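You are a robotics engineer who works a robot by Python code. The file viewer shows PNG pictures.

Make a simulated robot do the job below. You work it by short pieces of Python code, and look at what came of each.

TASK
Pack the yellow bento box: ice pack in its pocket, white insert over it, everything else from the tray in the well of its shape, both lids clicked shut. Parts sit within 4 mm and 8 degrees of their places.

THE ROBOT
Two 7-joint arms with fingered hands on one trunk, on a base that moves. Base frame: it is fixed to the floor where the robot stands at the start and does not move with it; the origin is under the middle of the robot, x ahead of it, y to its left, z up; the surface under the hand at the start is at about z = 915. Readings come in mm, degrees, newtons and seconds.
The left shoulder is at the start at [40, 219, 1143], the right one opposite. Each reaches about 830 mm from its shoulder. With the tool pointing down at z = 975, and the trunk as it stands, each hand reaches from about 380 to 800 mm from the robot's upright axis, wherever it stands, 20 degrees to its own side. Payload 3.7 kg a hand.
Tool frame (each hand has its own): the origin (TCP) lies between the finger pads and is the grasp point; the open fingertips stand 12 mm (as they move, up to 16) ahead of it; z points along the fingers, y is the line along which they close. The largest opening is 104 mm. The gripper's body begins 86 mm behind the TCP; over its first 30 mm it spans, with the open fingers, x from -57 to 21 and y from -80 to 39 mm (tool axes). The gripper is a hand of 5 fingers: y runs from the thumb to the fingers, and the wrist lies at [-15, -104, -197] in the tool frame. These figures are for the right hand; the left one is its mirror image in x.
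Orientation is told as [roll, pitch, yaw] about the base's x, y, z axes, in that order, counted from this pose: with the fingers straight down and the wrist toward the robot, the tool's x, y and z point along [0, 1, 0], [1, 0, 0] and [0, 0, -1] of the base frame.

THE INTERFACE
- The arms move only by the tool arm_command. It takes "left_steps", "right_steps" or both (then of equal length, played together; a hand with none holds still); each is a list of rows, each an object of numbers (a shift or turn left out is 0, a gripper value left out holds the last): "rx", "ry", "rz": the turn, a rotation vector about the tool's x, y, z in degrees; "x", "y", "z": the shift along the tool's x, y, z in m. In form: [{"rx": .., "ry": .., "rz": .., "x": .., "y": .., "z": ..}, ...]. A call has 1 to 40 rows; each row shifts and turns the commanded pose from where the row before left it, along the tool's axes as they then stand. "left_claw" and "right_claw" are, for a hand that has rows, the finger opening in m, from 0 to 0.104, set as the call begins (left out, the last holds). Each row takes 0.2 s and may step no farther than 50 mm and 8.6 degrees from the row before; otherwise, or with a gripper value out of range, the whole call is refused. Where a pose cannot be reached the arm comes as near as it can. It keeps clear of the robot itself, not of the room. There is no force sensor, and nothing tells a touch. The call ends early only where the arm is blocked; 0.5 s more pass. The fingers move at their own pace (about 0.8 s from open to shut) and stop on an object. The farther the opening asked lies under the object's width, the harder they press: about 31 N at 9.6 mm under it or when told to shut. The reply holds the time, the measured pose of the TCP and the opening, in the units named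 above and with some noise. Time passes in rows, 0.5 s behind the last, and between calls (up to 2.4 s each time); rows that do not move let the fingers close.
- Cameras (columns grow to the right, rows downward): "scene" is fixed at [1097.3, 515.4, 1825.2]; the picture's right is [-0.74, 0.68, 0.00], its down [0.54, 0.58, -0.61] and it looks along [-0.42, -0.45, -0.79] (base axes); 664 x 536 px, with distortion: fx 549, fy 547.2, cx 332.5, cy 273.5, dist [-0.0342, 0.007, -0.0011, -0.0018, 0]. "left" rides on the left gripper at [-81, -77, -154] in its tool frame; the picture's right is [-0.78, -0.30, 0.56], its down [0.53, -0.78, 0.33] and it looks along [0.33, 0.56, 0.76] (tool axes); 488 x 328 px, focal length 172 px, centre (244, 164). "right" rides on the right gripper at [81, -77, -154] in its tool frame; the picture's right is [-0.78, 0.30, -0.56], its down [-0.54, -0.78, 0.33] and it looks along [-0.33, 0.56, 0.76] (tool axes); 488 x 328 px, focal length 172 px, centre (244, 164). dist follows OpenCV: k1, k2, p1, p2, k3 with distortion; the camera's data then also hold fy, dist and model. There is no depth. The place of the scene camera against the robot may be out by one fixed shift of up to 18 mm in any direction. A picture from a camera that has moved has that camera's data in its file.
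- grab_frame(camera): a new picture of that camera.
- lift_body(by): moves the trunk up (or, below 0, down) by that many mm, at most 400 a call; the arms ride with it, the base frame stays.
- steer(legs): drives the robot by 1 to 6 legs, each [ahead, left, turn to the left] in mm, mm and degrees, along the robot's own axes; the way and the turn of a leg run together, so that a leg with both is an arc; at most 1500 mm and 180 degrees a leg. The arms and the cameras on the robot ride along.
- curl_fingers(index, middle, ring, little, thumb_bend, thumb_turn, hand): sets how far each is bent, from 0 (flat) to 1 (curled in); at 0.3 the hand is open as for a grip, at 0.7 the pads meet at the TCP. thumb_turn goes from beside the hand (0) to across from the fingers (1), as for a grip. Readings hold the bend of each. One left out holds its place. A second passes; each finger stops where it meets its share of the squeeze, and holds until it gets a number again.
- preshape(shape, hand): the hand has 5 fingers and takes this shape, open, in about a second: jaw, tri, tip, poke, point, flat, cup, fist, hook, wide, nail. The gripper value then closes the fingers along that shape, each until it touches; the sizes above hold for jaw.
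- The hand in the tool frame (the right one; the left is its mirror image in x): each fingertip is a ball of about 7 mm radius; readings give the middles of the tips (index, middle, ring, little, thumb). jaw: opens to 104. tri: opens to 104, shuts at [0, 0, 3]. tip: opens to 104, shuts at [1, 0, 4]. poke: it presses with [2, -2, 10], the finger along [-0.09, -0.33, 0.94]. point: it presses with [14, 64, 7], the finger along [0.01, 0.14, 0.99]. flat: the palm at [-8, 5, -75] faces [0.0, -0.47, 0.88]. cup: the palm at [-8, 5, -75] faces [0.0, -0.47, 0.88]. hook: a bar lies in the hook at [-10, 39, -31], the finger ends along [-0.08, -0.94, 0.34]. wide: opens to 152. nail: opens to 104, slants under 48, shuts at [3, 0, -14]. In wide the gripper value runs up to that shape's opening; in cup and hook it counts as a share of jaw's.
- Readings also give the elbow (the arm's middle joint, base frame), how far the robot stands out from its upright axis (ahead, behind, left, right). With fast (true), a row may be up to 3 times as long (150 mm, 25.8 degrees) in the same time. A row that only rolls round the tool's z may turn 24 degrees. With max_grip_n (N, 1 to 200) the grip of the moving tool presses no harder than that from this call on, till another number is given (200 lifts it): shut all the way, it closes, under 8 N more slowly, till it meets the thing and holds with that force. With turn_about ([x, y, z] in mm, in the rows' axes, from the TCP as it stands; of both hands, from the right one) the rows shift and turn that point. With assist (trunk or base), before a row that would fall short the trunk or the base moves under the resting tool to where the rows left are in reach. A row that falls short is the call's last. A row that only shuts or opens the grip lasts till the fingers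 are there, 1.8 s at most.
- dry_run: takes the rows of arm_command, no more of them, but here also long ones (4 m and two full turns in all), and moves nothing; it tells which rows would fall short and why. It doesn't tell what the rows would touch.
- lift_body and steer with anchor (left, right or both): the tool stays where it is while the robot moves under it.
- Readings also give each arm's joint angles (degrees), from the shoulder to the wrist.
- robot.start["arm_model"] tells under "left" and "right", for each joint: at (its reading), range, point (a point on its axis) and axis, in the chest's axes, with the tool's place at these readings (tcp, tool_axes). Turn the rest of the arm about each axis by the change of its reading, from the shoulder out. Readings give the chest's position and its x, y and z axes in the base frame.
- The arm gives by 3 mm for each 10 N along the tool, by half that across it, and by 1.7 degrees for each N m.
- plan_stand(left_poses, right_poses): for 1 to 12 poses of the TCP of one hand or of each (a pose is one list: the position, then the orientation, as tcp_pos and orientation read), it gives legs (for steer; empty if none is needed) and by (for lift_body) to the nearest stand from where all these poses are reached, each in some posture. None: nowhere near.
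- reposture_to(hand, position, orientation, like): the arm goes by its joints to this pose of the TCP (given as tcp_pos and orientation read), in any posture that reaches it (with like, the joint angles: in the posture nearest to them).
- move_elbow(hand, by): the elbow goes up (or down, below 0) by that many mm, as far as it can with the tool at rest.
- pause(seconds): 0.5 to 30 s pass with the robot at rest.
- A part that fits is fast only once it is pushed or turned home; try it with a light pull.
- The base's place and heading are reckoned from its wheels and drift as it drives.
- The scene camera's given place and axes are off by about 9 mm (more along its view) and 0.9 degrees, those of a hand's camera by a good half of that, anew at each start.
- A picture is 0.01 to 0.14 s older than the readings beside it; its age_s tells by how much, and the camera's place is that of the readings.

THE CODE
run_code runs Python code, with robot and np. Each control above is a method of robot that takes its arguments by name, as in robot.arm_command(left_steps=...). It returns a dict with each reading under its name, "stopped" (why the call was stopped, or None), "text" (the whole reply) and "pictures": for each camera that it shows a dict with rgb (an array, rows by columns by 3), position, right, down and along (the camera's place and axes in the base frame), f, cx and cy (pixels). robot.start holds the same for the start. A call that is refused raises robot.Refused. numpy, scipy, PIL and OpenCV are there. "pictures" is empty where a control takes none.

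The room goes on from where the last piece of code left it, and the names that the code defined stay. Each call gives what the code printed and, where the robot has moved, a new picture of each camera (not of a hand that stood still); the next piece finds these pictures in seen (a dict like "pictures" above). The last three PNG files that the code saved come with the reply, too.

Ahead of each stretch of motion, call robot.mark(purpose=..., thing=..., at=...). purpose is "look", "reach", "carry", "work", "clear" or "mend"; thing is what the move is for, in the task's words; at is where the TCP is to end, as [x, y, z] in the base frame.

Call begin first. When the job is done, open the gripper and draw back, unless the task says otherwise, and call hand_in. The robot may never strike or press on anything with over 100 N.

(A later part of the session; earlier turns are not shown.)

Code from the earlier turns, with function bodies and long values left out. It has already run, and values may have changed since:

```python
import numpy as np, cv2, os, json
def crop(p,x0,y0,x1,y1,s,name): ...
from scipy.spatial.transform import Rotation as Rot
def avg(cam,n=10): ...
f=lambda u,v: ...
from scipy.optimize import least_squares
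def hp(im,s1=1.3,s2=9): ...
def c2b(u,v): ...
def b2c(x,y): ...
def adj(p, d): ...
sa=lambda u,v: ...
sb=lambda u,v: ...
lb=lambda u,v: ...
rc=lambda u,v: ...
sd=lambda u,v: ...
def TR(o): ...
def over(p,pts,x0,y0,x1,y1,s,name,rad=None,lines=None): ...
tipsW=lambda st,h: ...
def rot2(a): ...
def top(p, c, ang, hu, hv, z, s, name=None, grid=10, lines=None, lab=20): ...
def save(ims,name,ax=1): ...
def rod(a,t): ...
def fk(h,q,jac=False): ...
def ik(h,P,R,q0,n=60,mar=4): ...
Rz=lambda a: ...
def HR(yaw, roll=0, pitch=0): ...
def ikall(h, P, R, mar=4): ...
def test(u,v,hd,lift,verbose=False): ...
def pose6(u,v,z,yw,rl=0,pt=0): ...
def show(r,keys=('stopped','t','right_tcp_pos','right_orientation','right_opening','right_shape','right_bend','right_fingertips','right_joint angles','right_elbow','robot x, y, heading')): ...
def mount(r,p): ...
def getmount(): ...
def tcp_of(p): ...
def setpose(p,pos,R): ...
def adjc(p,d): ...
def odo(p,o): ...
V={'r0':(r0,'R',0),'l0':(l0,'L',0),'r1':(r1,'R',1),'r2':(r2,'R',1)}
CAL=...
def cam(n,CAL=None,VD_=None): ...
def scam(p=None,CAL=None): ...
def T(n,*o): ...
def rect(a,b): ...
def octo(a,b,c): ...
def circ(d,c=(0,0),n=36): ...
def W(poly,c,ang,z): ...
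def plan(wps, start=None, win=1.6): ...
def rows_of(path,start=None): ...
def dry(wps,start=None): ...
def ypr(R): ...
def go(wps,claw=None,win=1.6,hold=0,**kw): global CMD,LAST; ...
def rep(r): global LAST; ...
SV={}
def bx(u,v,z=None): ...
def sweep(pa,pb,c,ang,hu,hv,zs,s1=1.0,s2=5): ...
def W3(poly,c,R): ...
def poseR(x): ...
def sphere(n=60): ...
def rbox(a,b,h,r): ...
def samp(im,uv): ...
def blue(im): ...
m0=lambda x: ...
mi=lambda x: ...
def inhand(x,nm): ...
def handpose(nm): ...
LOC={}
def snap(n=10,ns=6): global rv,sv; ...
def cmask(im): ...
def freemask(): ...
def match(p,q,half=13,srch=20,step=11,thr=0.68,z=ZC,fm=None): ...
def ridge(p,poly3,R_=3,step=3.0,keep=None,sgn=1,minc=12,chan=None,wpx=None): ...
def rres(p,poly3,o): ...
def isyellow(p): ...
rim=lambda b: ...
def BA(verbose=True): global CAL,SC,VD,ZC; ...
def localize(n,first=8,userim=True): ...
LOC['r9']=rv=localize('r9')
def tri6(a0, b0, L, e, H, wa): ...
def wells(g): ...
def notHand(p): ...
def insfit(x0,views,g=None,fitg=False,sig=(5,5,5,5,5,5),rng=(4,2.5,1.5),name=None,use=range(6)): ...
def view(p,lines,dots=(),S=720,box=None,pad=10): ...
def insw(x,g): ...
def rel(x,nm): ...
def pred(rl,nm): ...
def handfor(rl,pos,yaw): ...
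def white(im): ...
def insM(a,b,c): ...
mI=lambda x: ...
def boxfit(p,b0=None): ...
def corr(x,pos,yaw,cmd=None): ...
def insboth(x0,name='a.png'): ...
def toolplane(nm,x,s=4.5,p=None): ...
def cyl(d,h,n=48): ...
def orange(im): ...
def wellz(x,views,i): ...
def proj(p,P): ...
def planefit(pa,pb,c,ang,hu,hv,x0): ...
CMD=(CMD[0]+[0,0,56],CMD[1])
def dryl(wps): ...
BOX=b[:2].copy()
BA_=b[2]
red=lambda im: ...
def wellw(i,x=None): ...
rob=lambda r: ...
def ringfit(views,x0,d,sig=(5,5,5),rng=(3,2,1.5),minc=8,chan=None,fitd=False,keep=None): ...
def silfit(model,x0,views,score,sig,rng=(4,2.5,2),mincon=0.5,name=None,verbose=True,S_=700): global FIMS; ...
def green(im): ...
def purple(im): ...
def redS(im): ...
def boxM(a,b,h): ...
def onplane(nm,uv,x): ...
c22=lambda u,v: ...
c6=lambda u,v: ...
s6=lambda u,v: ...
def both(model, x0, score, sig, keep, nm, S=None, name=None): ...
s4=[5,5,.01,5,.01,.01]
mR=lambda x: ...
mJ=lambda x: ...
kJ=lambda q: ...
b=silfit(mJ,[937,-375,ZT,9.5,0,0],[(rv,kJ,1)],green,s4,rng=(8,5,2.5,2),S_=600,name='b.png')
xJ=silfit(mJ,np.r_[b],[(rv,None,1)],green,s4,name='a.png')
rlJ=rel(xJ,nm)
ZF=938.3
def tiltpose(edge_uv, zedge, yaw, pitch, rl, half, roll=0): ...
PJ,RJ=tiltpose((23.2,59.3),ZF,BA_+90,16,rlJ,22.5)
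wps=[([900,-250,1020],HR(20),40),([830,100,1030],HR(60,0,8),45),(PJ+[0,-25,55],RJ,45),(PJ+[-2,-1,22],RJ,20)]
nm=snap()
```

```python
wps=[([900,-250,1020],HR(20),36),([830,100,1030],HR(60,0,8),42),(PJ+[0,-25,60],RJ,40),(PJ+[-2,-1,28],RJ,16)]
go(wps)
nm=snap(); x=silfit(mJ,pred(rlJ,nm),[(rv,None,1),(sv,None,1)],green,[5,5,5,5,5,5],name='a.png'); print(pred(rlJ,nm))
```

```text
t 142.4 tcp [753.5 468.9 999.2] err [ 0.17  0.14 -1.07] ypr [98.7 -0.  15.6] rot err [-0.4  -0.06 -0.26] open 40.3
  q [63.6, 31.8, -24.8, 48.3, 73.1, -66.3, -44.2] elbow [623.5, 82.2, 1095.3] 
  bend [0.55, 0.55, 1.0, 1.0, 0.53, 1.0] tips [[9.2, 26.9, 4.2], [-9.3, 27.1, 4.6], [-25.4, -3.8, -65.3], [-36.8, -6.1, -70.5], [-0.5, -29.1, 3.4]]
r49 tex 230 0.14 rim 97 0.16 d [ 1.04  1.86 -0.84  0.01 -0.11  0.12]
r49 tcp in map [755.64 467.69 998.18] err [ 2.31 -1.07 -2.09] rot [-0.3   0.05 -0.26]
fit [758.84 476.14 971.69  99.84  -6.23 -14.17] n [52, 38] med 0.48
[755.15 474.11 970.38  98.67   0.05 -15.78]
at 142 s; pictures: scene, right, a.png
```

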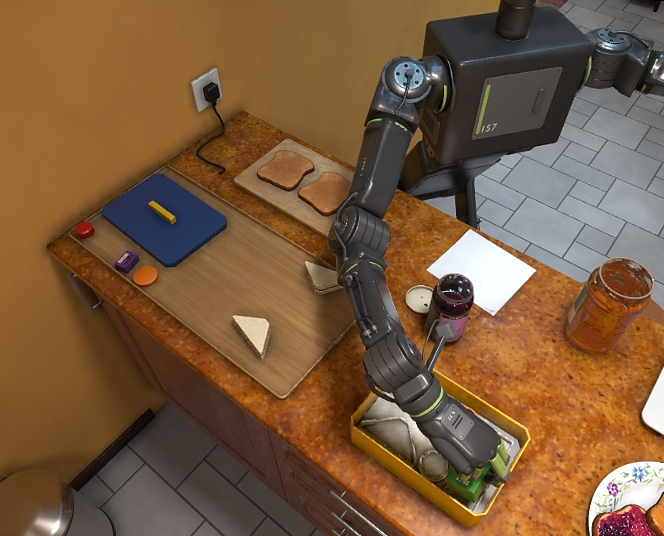

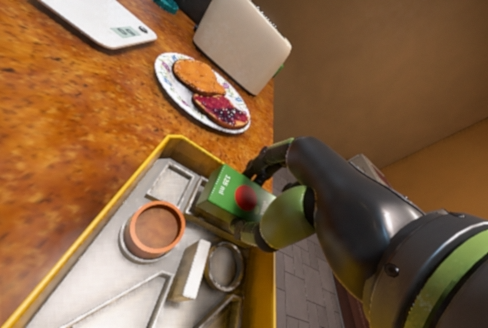

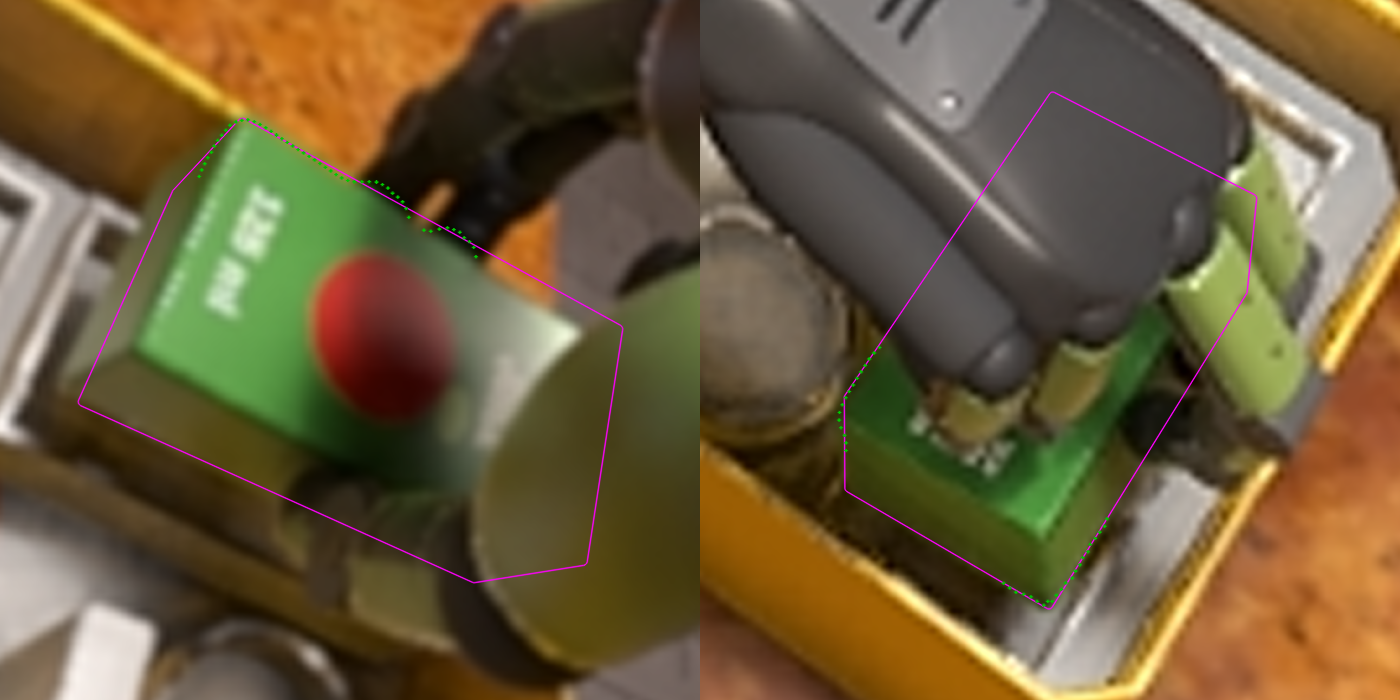

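```python
def wire(x,a,b_,h):
    c=np.array([[a/2,b_/2],[a/2,-b_/2],[-a/2,-b_/2],[-a/2,b_/2],[a/2,b_/2]])
    L=[np.c_[c,np.zeros(5)],np.c_[c,np.full(5,h)]]+[np.array([[*c[i],0],[*c[i],h]]) for i in range(4)]
    return [l@poseR(x).T+x[:3] for l in L]
xp=pred(rlJ,nm)
save([view(rv,wire(xp,45,83,34.5),S=700),view(sv,wire(xp,45,83,34.5),S=700)],'a.png')
ims=[]
for n_ in ['r47','r48','r49']:
    im=V[n_][0]['rgb'][150:235,185:280]; ims.append(cv2.resize(im,None,fx=6,fy=6,interpolation=cv2.INTER_CUBIC))
save(ims,'b.png')
```

```text
at 142 s; pictures: a.png, b.png
```

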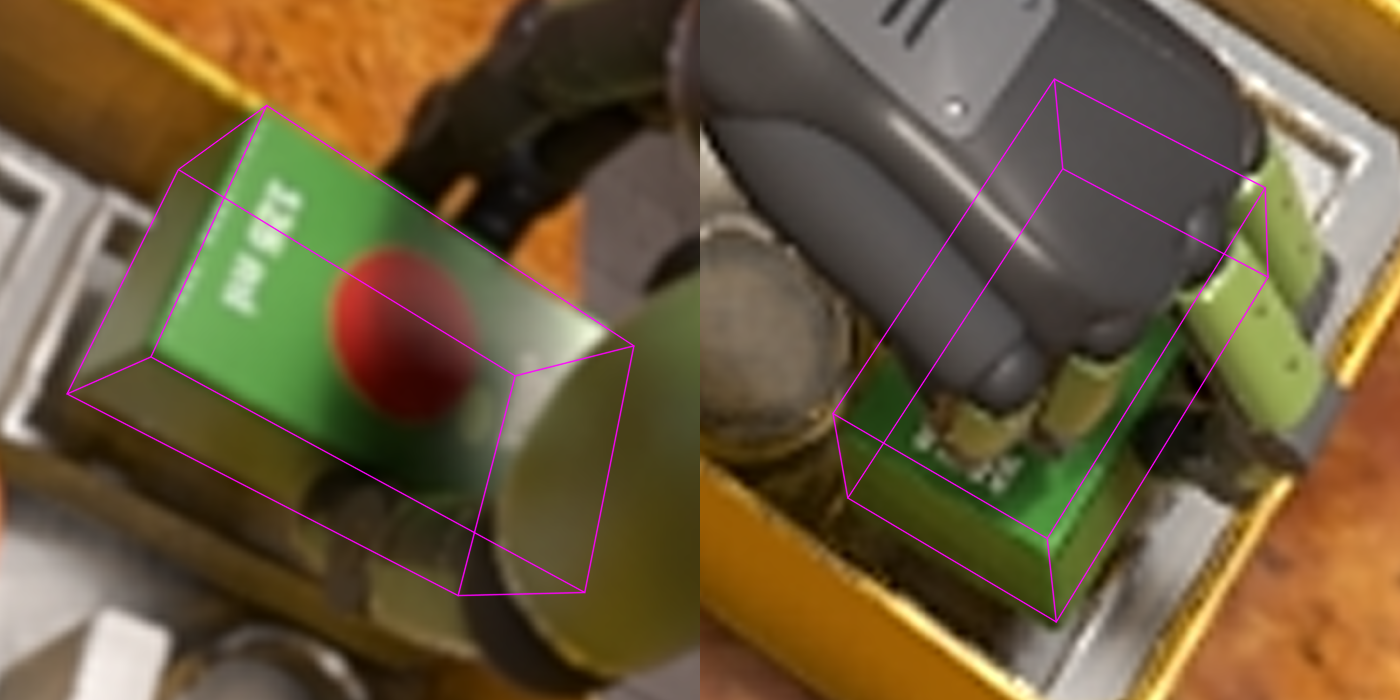

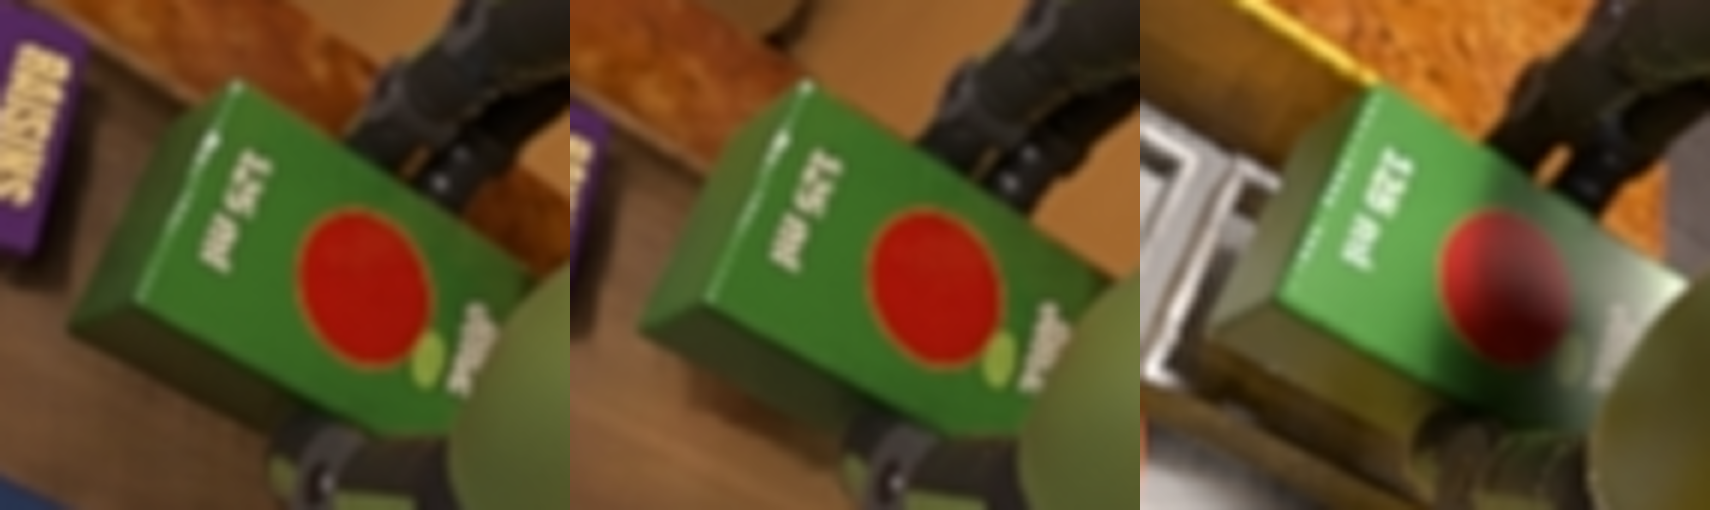

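```python
def toB(p): return (np.array(p)[...,:2]-BOX)@rot2(BA_)
print(toB(xp[:3]))
tgt=bx(22.6,59.3+22.5*np.cos(np.radians(15.8)),ZF+0.8+22.5*np.sin(np.radians(15.8)))
d=tgt-xp[:3]; print(d)
P1=CMD[0]+d; R1=Rz(0.3)@CMD[1]
go([(CMD[0]+[d[0],d[1],-8],R1,8),(P1,R1,7)])
nm=snap(); xp=pred(rlJ,nm); print(xp,toB(xp[:3]))
save([view(rv,wire(xp,45,83,34.5)+[wellw(4)],S=700),view(sv,wire(xp,45,83,34.5)+[wellw(4)],S=700)],'a.png')
```

```text
[23.17 78.69]
[ -0.91   2.15 -25.15]
t 143.9 tcp [754.  471.3 974. ] err [ 1.58  0.39 -1.12] ypr [99.1 -0.  15.8] rot err [-0.2  -0.03 -0.16] open 40.4
  q [62.1, 30.6, -24.3, 45.7, 73.7, -64.4, -47.6] elbow [616.5, 85.3, 1088.9] 
  bend [0.55, 0.55, 1.0, 1.0, 0.53, 1.0] tips [[9.2, 26.9, 4.2], [-9.3, 27.1, 4.6], [-25.4, -3.8, -65.3], [-36.8, -6.1, -70.5], [-0.5, -29.1, 3.4]]
r50 tex 209 0.13 rim 103 0.14 d [ 0.16  1.99 -0.36 -0.06 -0.05  0.01]
r50 tcp in map [754.39 470.33 973.  ] err [ 1.97 -0.58 -2.12] rot [-0.33  0.08 -0.1 ]
[753.82 476.74 945.2   99.13   0.09 -15.76] [22.27 81.48]
at 144 s; pictures: scene, right, a.png
```

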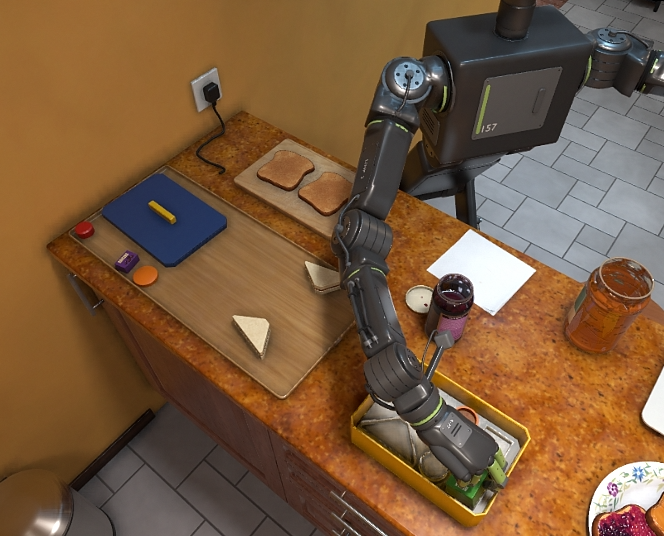

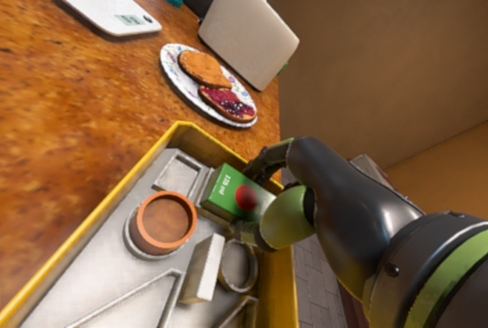

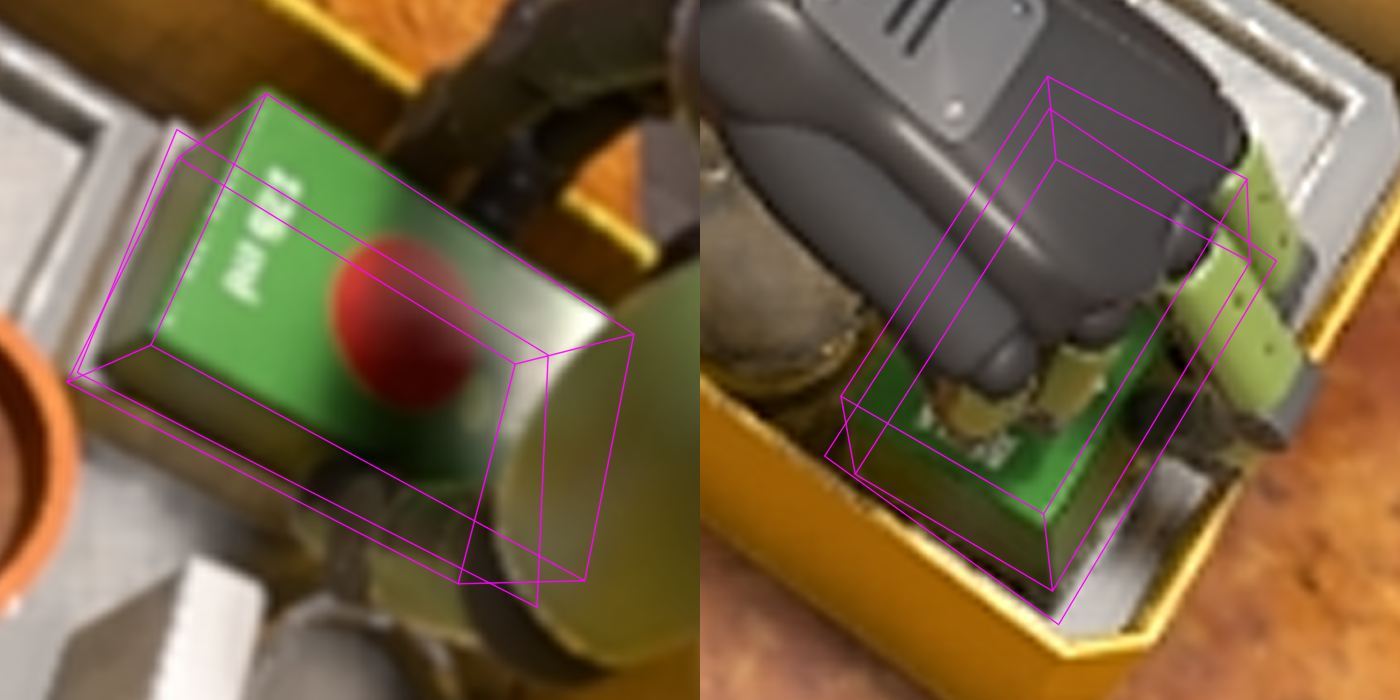

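```python
xR=np.array([921,-301,918.5,21.5,0,0.])
vs_=[LOC['r46'],LOC['r47'],LOC['r48'],sv]
save([view(p,wire(xR,41.5,27.5,20),S=480) for p in vs_],'a.png')
save([view(p,[],S=480,box=np.concatenate(wire(xR,41.5,27.5,20))) for p in vs_],'b.png')
```

```text
at 144 s; pictures: a.png, b.png
```

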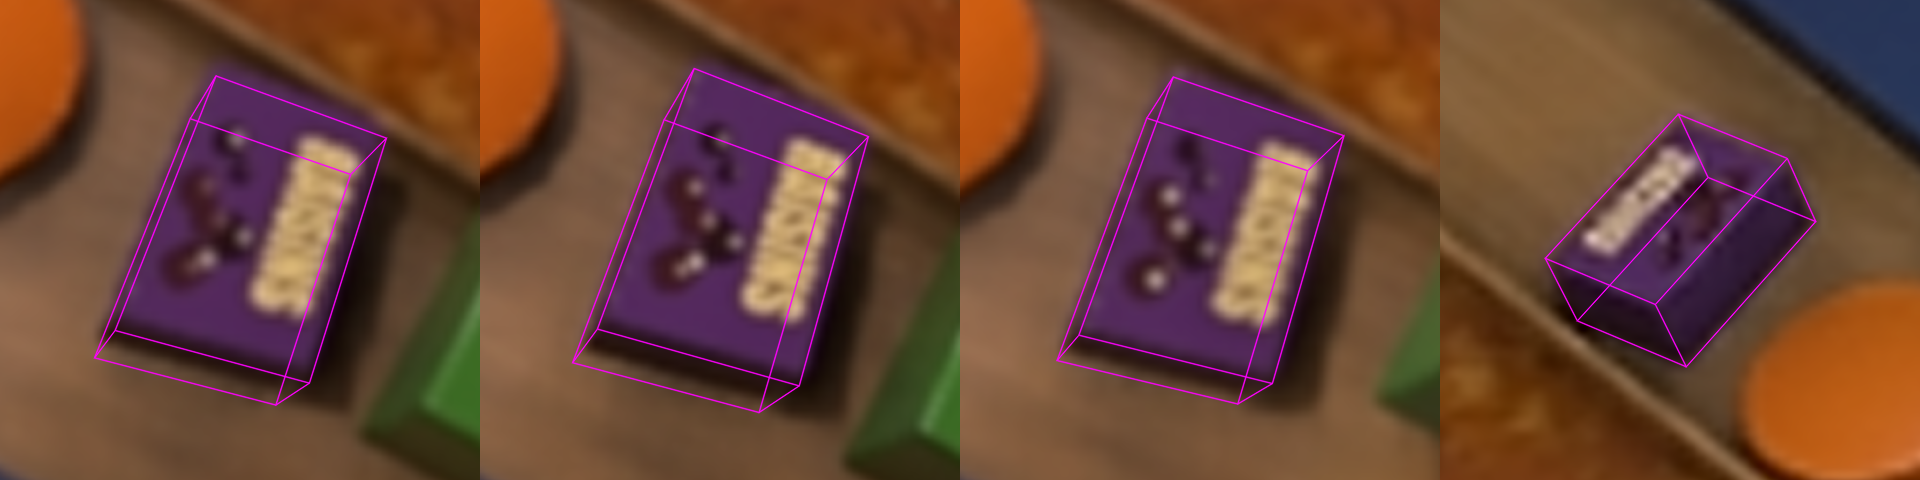

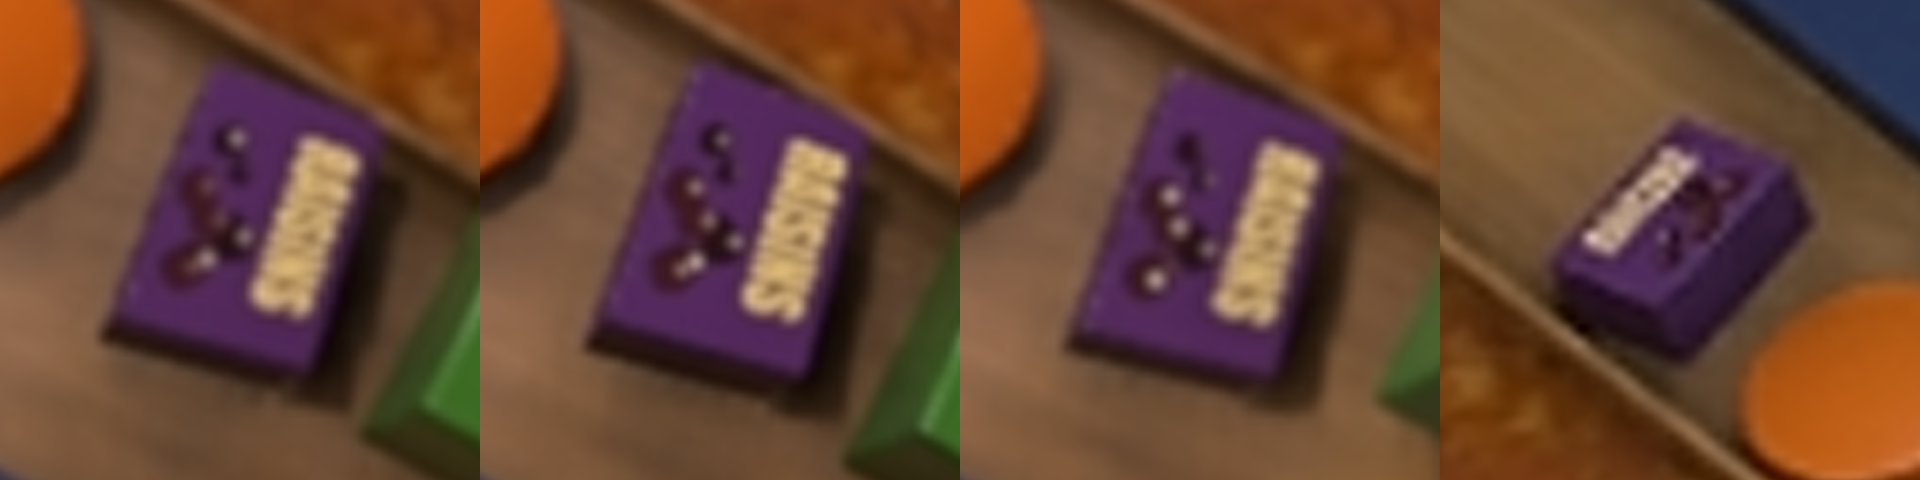

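```python
def unview(p,box,pts,S,pad=10,off=0):
    uv=proj(p,box); c=(uv.min(0)+uv.max(0))/2; h=max(np.ptp(uv,axis=0))/2+pad; sc=S/(2*h)
    return (np.array(pts,float)-[off,0]-S/2)/sc+c
Bx=np.concatenate(wire(xR,41.5,27.5,20))
cl=[[(217,63),(385,125),(307,372),(113,320),(100,342)],[(697,59),(868,125),(803,378),(597,321),(585,350)],[(1175,66),(1341,127),(1274,380),(1080,331),(1065,350)],[(1684,116),(1789,163),(1655,310),(1549,263),(1813,216),(1688,363),(1578,316)]]
sg=[[(1,1,1),(1,-1,1),(-1,-1,1),(-1,1,1),(-1,1,0)]]*3+[[(-1,-1,1),(-1,1,1),(1,1,1),(1,-1,1),(-1,1,0),(1,1,0),(1,-1,0)]]
ob=[unview(p,Bx,c,480,off=480*i) for i,(p,c) in enumerate(zip(vs_,cl))]
def res(y):
    r=[]
    for i,(p,o,s_) in enumerate(zip(vs_,ob,sg)):
        M=np.array(s_)*[y[3]/2,y[4]/2,y[5]]@Rz(y[2]).T+[y[0],y[1],918.5]
        if i==3: M=M+[y[6],y[7],0]
        r.append((proj(p,M)-o).ravel())
    return np.concatenate(r)
s=least_squares(res,[921,-301,21.5,41.5,27.5,20,0,0]); print(s.x,np.abs(s.fun).mean())
xR=np.array([s.x[0],s.x[1],918.5,s.x[2],0,0]); DR=s.x[3:6]
```

```text
[ 923.49 -300.27   21.8    42.73   27.67   16.87   -3.1    -2.03] 0.2758715087594174
at 144 s; pictures: none, as the robot has not moved
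```

```python
ims=[top(p,xR,xR[3],60,60,925.5,5,grid=10,lines=[rect(42.5,27.6)]) for p in [LOC['r47'],LOC['r48']]]
ims.append(top(sv,xR+[-3.1,-2,0,0,0,0],xR[3],60,60,925.5,5,grid=10,lines=[rect(42.5,27.6)]))
save(ims,'a.png')
```

```text
at 144 s; pictures: a.png
```

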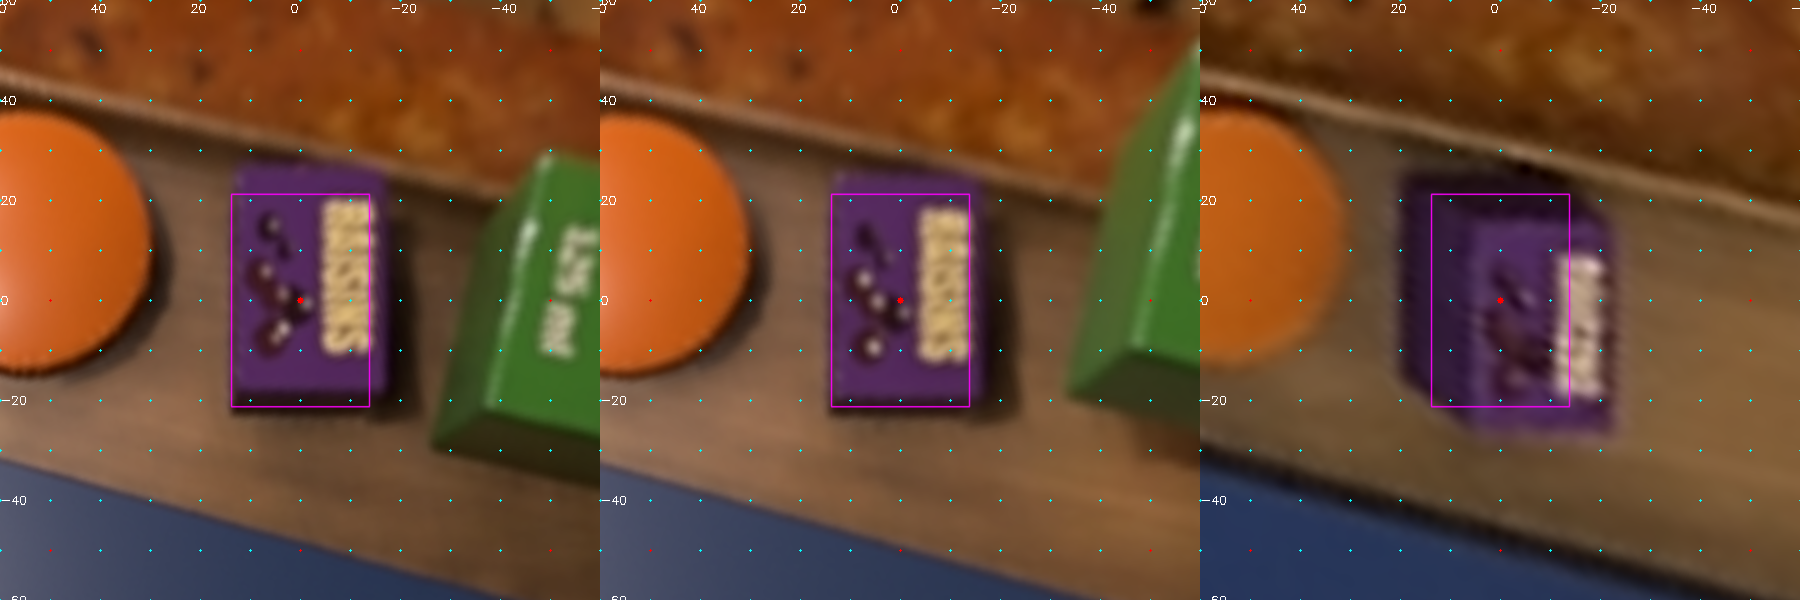

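```python
def rw(u,v,z): return np.r_[xR[:2]+rot2(xR[3])@[u,v],z]
P0=CMD[0].copy(); R0=CMD[1]
wps=[(P0+[0,0,45],R0,14),(P0+[8,-60,70],HR(90,0,10),35),([840,80,1030],HR(58,0,4),45),(rw(-4,30,1000),HR(25),45),(rw(-4,0,975),HR(xR[3]),20)]
dry(wps+[(rw(-8,0,935),HR(xR[3]),20)])
robot.mark(purpose='clear',thing='juice box',at=[float(v) for v in P0+[0,0,45]])
go([],claw=50,hold=2)
crop(avg('right',3),120,100,330,300,3,'a.png')
```

```text
27 rows; every row is in reach
right fingertips at the last pose, as now bent (base frame): [[939.0, -284.0, 928.0], [945.0, -301.0, 928.0], [923.0, -327.0, 998.0], [925.0, -339.0, 1003.0], [890.0, -313.0, 929.0]]
t 145.4 tcp [753.8 471.4 973.7] err [ 1.38  0.49 -1.42] ypr [99.2 -0.  15.7] rot err [-0.3  -0.05 -0.06] open 48.9
  q [62.1, 30.6, -24.3, 45.6, 73.7, -64.4, -47.6] elbow [616.5, 85.3, 1088.9] 
  bend [0.51, 0.51, 0.96, 0.97, 0.51, 1.0] tips [[8.8, 31.9, 3.6], [-9.3, 31.8, 4.4], [-25.5, -6.0, -57.0], [-36.7, -6.7, -64.2], [0.1, -32.3, 3.1]]
at 145 s; pictures: scene, right, a.png
```

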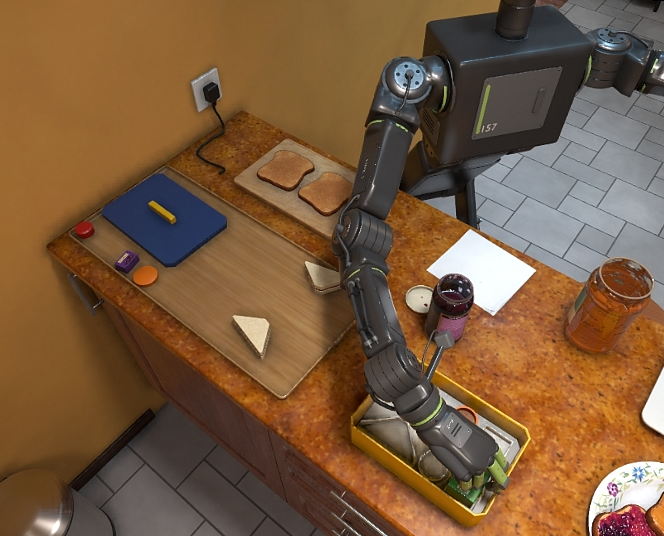

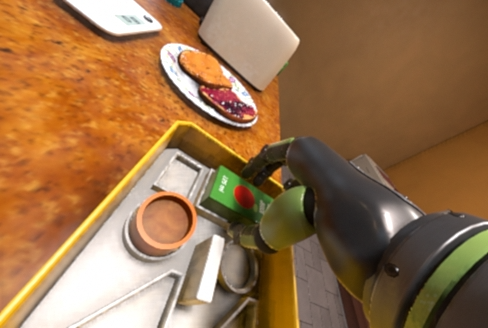

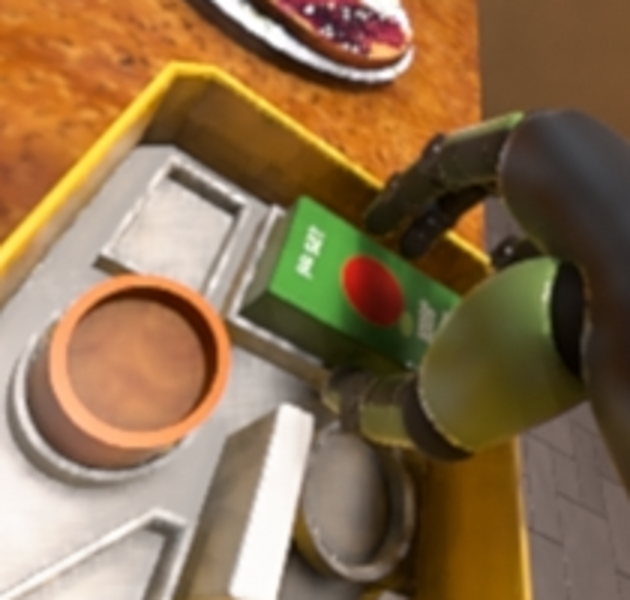

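```python
nm=snap(); JV=rv
robot.mark(purpose='reach',thing='raisins',at=[float(v) for v in rw(-7,0,935)])
go(wps)
r=robot.preshape(shape='tip',hand='right'); rep(r)
nm=snap()
xj=np.r_[bx(22.8,81.5,ZF),BA_+90,0,0]
save([view(JV,wire(xj,45,83,34.5),S=600),view(sv,wire(xj,45,83,34.5),S=600),view(rv,wire(xR,*DR),S=600)],'a.png')
```

```text
r51 tex 208 0.13 rim 107 0.14 d [ 0.17  2.02 -0.4  -0.06 -0.05  0.03]
r51 tcp in map [754.17 470.41 972.74] err [ 1.75 -0.5  -2.38] rot [-0.41  0.08 -0.08]
t 151.6 tcp [ 921.8 -302.3  972.9] err [ 2.02 -0.55 -2.1 ] ypr [22.1 -0.1 -0.2] rot err [0.02 0.22 0.3 ] open 48.8
  q [-32.3, 56.6, 93.8, 60.4, 54.0, -84.1, -34.1] elbow [569.9, -273.8, 1066.3] 
  bend [0.51, 0.51, 0.95, 0.96, 0.51, 1.0] tips [[8.8, 31.9, 3.6], [-9.3, 31.8, 4.4], [-25.3, -6.8, -54.8], [-35.8, -9.3, -62.4], [0.1, -32.3, 3.1]]
t 152.5 tcp [ 921.4 -302.7  972.4] err [ 1.62 -0.95 -2.6 ] ypr [22.1 -0.1 -0.2] rot err [0.02 0.22 0.3 ] open 93.8
  q [-32.2, 56.6, 93.6, 60.3, 54.0, -84.0, -34.0] elbow [569.9, -273.8, 1066.3] 
  bend [0.31, 0.91, 0.95, 0.96, 0.33, 0.97] tips [[2.1, 57.9, 1.7], [-9.8, -4.2, -43.7], [-25.3, -6.8, -54.8], [-35.8, -9.3, -62.4], [-0.4, -58.6, 1.8]]
r52 tex 0  rim 0  d [0. 0. 0. 0. 0. 0.]
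r52 tcp in map [ 921.49 -301.51  972.25] err [ 1.71  0.25 -2.75] rot [-0.06  0.24  0.23]
at 153 s; pictures: scene, right, a.png
```

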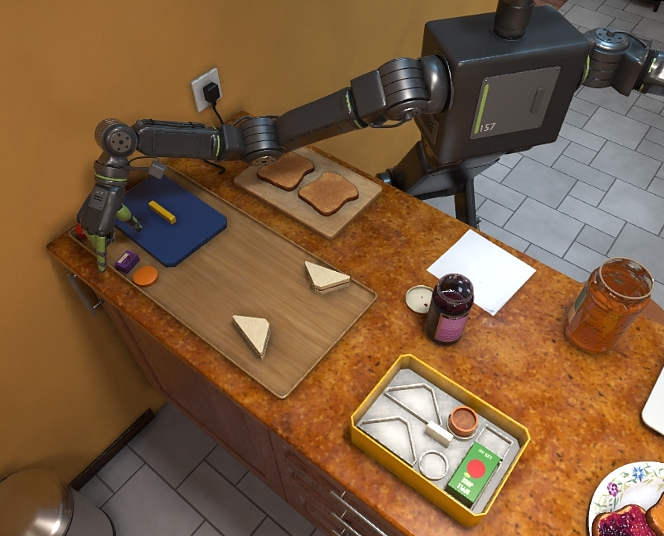

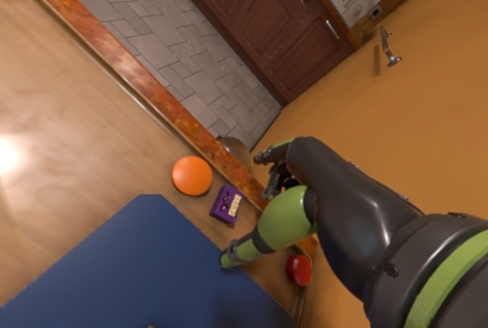

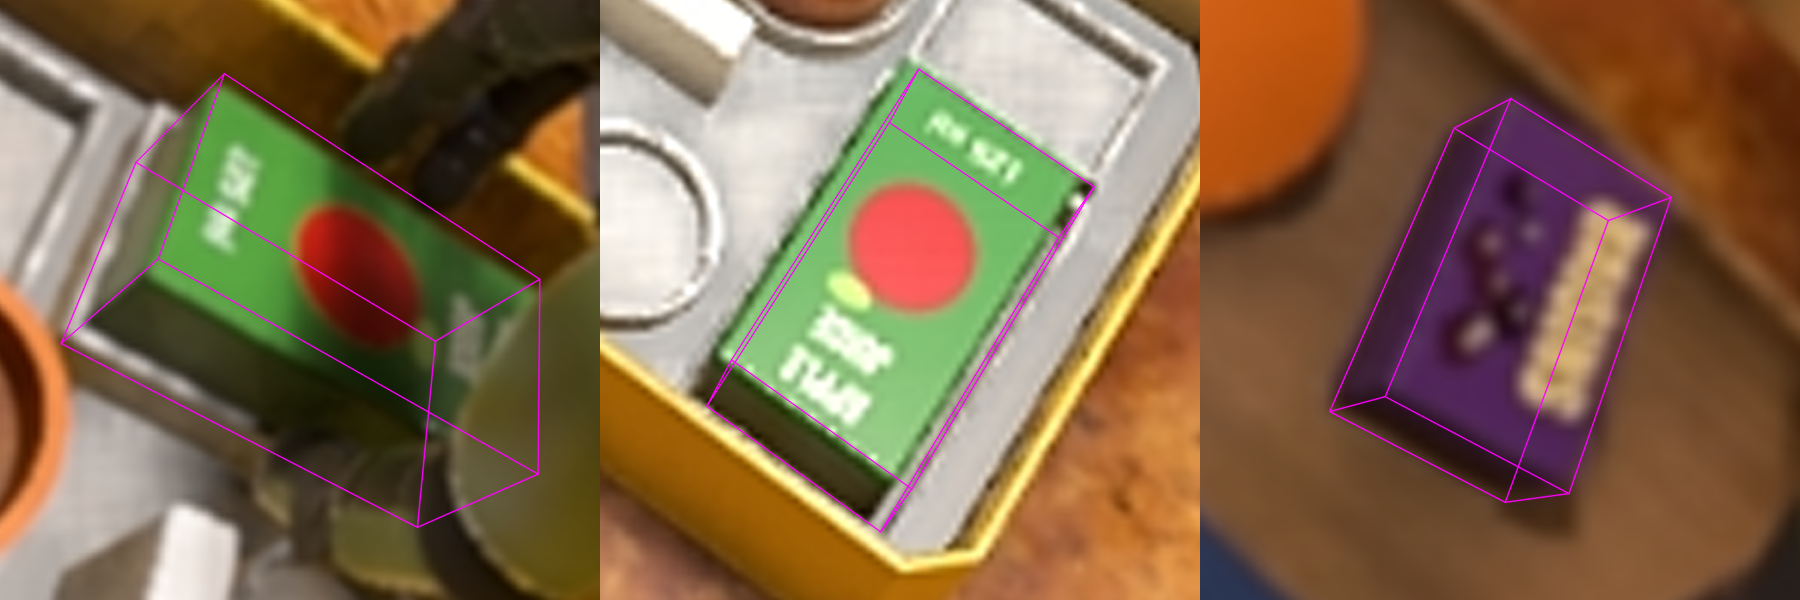

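```python
Bx=np.concatenate(wire(xj,45,83,34.5))
o1=unview(JV,Bx,[(218,84),(147,276)],600); o2=unview(sv,Bx,[(906,61),(1080,181),(892,478),(719,357)],600,off=600)
def cJ(x,sg): return (np.array(sg)*[22.2,41.2,34.3])@poseR(x).T+x[:3]
def res(y): return np.r_[(proj(JV,cJ(y,[(1,1,1),(-1,1,1)]))-o1).ravel(),(proj(sv,cJ(y,[(-1,1,1),(1,1,1),(1,-1,1),(-1,-1,1)]))-o2).ravel()]
s=least_squares(res,xj); print(s.x,toB(s.x[:3]),np.abs(s.fun).mean())
x=silfit(mJ,s.x,[(sv,None,1)],green,[5,5,.01,5,.01,.01],name='a.png'); print(toB(x[:3]))
b=boxfit(sv)
```

```text
[752.49 474.19 935.57  98.64   2.89  -1.5 ] [20.56 79.18] 0.22230561710459065
fit [751.28 473.76 935.57  97.11   2.89  -1.5 ] n [134] med 0.61
[19.3  78.93]
box [744.5  393.01   8.99] moved [-0.02  0.23  0.03] 240
at 153 s; pictures: a.png
```

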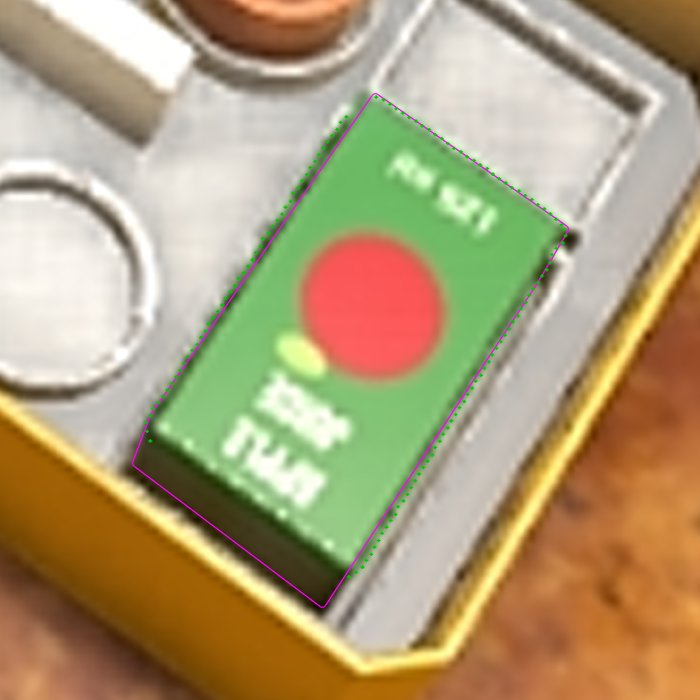

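```python
CAL['box']=b; BOX=b[:2].copy(); BA_=b[2]
xJfinal=s.x.copy()
Rr=HR(xR[3]-0.2)
go([(rw(-3.7,0,941.5),Rr,12)],claw=55)
nm=snap(4,2); print((handpose(nm)[0][:2]-xR[:2])@rot2(xR[3]))
save([view(rv,wire(xR,*DR),S=600,pad=30),view(sv,wire(xR+[-3,-2,0,0,0,0],*DR),S=600,pad=20)],'a.png')
```

```text
t 154.1 tcp [ 921.1 -301.7  938.8] err [ 1.04 -0.06 -2.7 ] ypr [21.6 -0.1 -0.3] rot err [-0.02  0.32  0.  ] open 54.7
  q [-30.0, 54.0, 90.2, 59.6, 53.7, -80.4, -35.2] elbow [563.8, -266.3, 1051.8] 
  bend [0.49, 0.93, 0.95, 0.96, 0.49, 1.0] tips [[-0.1, 34.2, 4.0], [-8.6, -4.4, -46.4], [-25.3, -6.8, -54.8], [-35.8, -9.3, -62.4], [-0.9, -34.4, 3.4]]
r53 tex 0  rim 0  d [0. 0. 0. 0. 0. 0.]
r53 tcp in map [ 920.08 -300.61  938.46] err [ 0.02  1.03 -3.04] rot [0.03 0.31 0.14]
[-3.3   0.95]
at 154 s; pictures: scene, right, a.png
```

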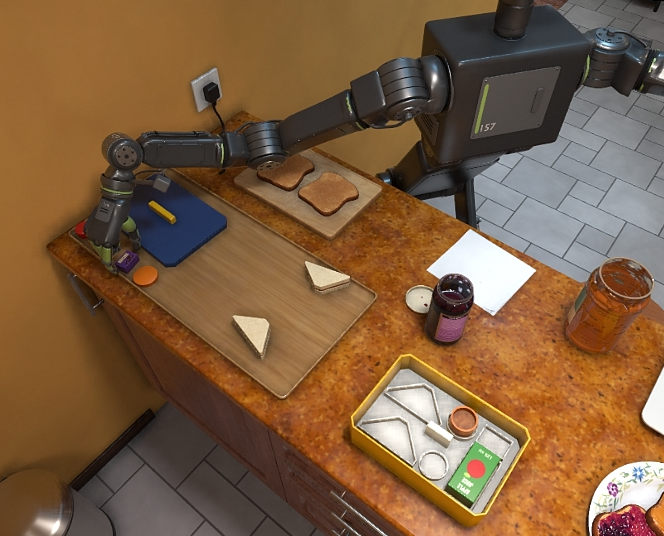

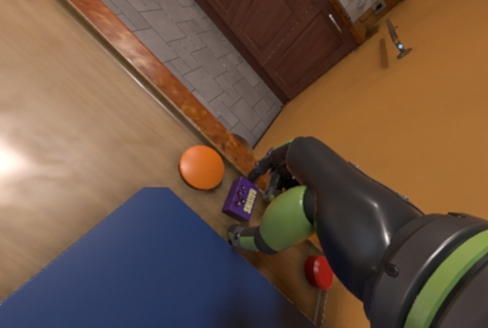

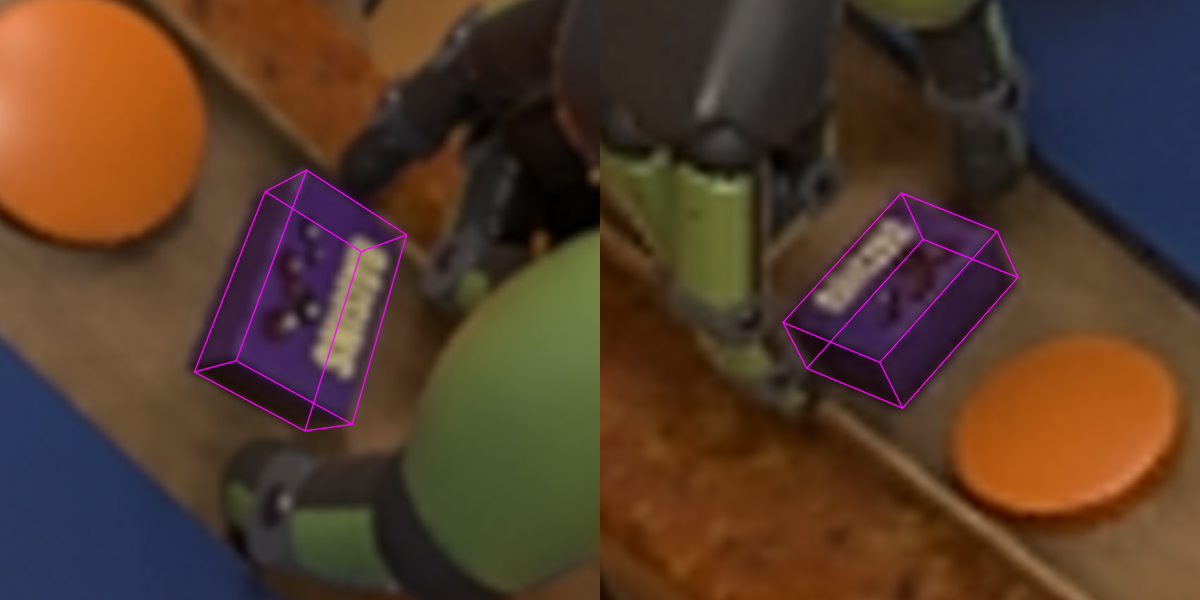

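```python
go([(rw(-7.2,-0.3,940.8),Rr,4),(rw(-7.6,-0.4,937.8),Rr,4)],claw=48,win=1.0)
go([],claw=0,hold=1,max_grip_n=7)
nm=snap(6,3)
P,R=handpose(nm); xg=xR.copy(); xg[:2]=xR[:2]+rot2(xR[3])@[-7.3,0]
save([view(rv,wire(xg,*DR),S=600,pad=20),view(sv,wire(xg+[-3,-2,0,0,0,0],*DR),S=600,pad=20)],'a.png')
```

```text
t 155.2 tcp [ 917.1 -303.5  938.7] err [ 0.52 -0.04  0.9 ] ypr [21.8 -0.   0.2] rot err [ 0.07 -0.19  0.2 ] open 49.5
  q [-30.1, 53.0, 90.8, 60.6, 53.9, -80.3, -35.6] elbow [557.7, -266.7, 1049.2] 
  bend [0.5, 0.93, 0.95, 0.96, 0.5, 1.0] tips [[-0.1, 32.2, 4.6], [-8.7, -3.5, -47.2], [-25.2, -7.1, -56.5], [-36.5, -8.5, -62.3], [0.2, -33.0, 2.9]]
t 156.9 tcp [ 917.5 -302.2  938.9] err [0.92 1.26 1.1 ] ypr [21.7 -0.   0.2] rot err [ 0.07 -0.19  0.1 ] open 40.8
  q [-30.1, 53.1, 90.7, 60.7, 53.9, -80.3, -35.5] elbow [558.6, -265.3, 1050.1] 
  bend [0.51, 0.96, 0.98, 1.0, 0.58, 1.0] tips [[0.3, 30.9, 3.5], [-9.3, -4.5, -52.1], [-25.6, -7.2, -60.1], [-36.1, -7.4, -66.6], [1.1, -22.0, 2.0]]
r54 tex 0  rim 0  d [0. 0. 0. 0. 0. 0.]
r54 tcp in map [ 917.7  -301.94  938.8 ] err [1.11 1.52 1.  ] rot [ 0.09 -0.31 -0.04]
at 157 s; pictures: scene, right, a.png
```

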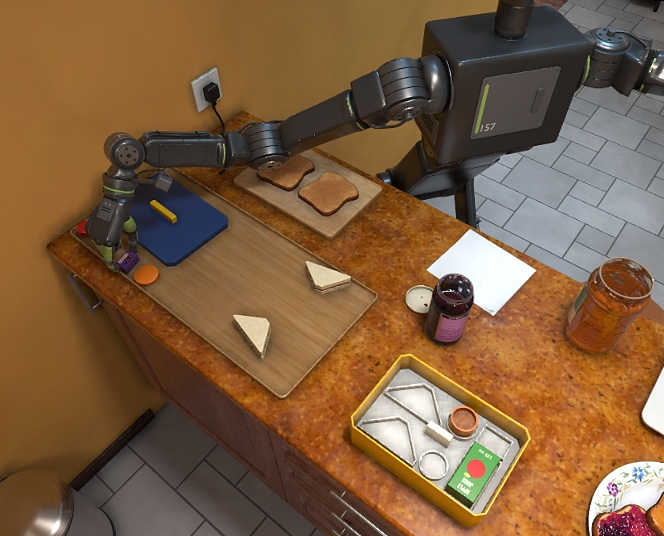

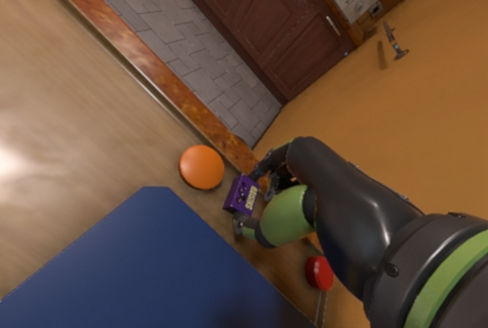

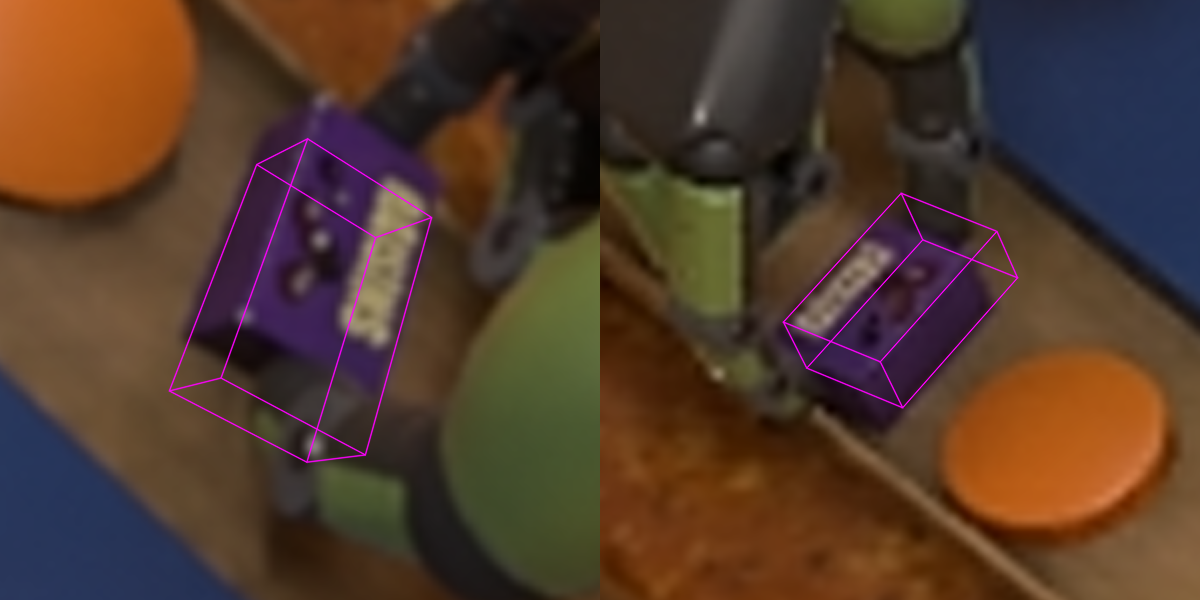

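```python
A=SV['r53']['rgb']; B=SV['r54']['rgb']
dif=np.clip(128+3*(B.astype(int)-A.astype(int)),0,255).astype(np.uint8)
crop(dif,40,130,400,410,4,'a.png')
save([cv2.resize(V[n_][0]['rgb'][120:260,170:300],None,fx=6,fy=6,interpolation=cv2.INTER_CUBIC) for n_ in ['r53','r54']],'b.png')
```

```text
at 157 s; pictures: a.png, b.png
```

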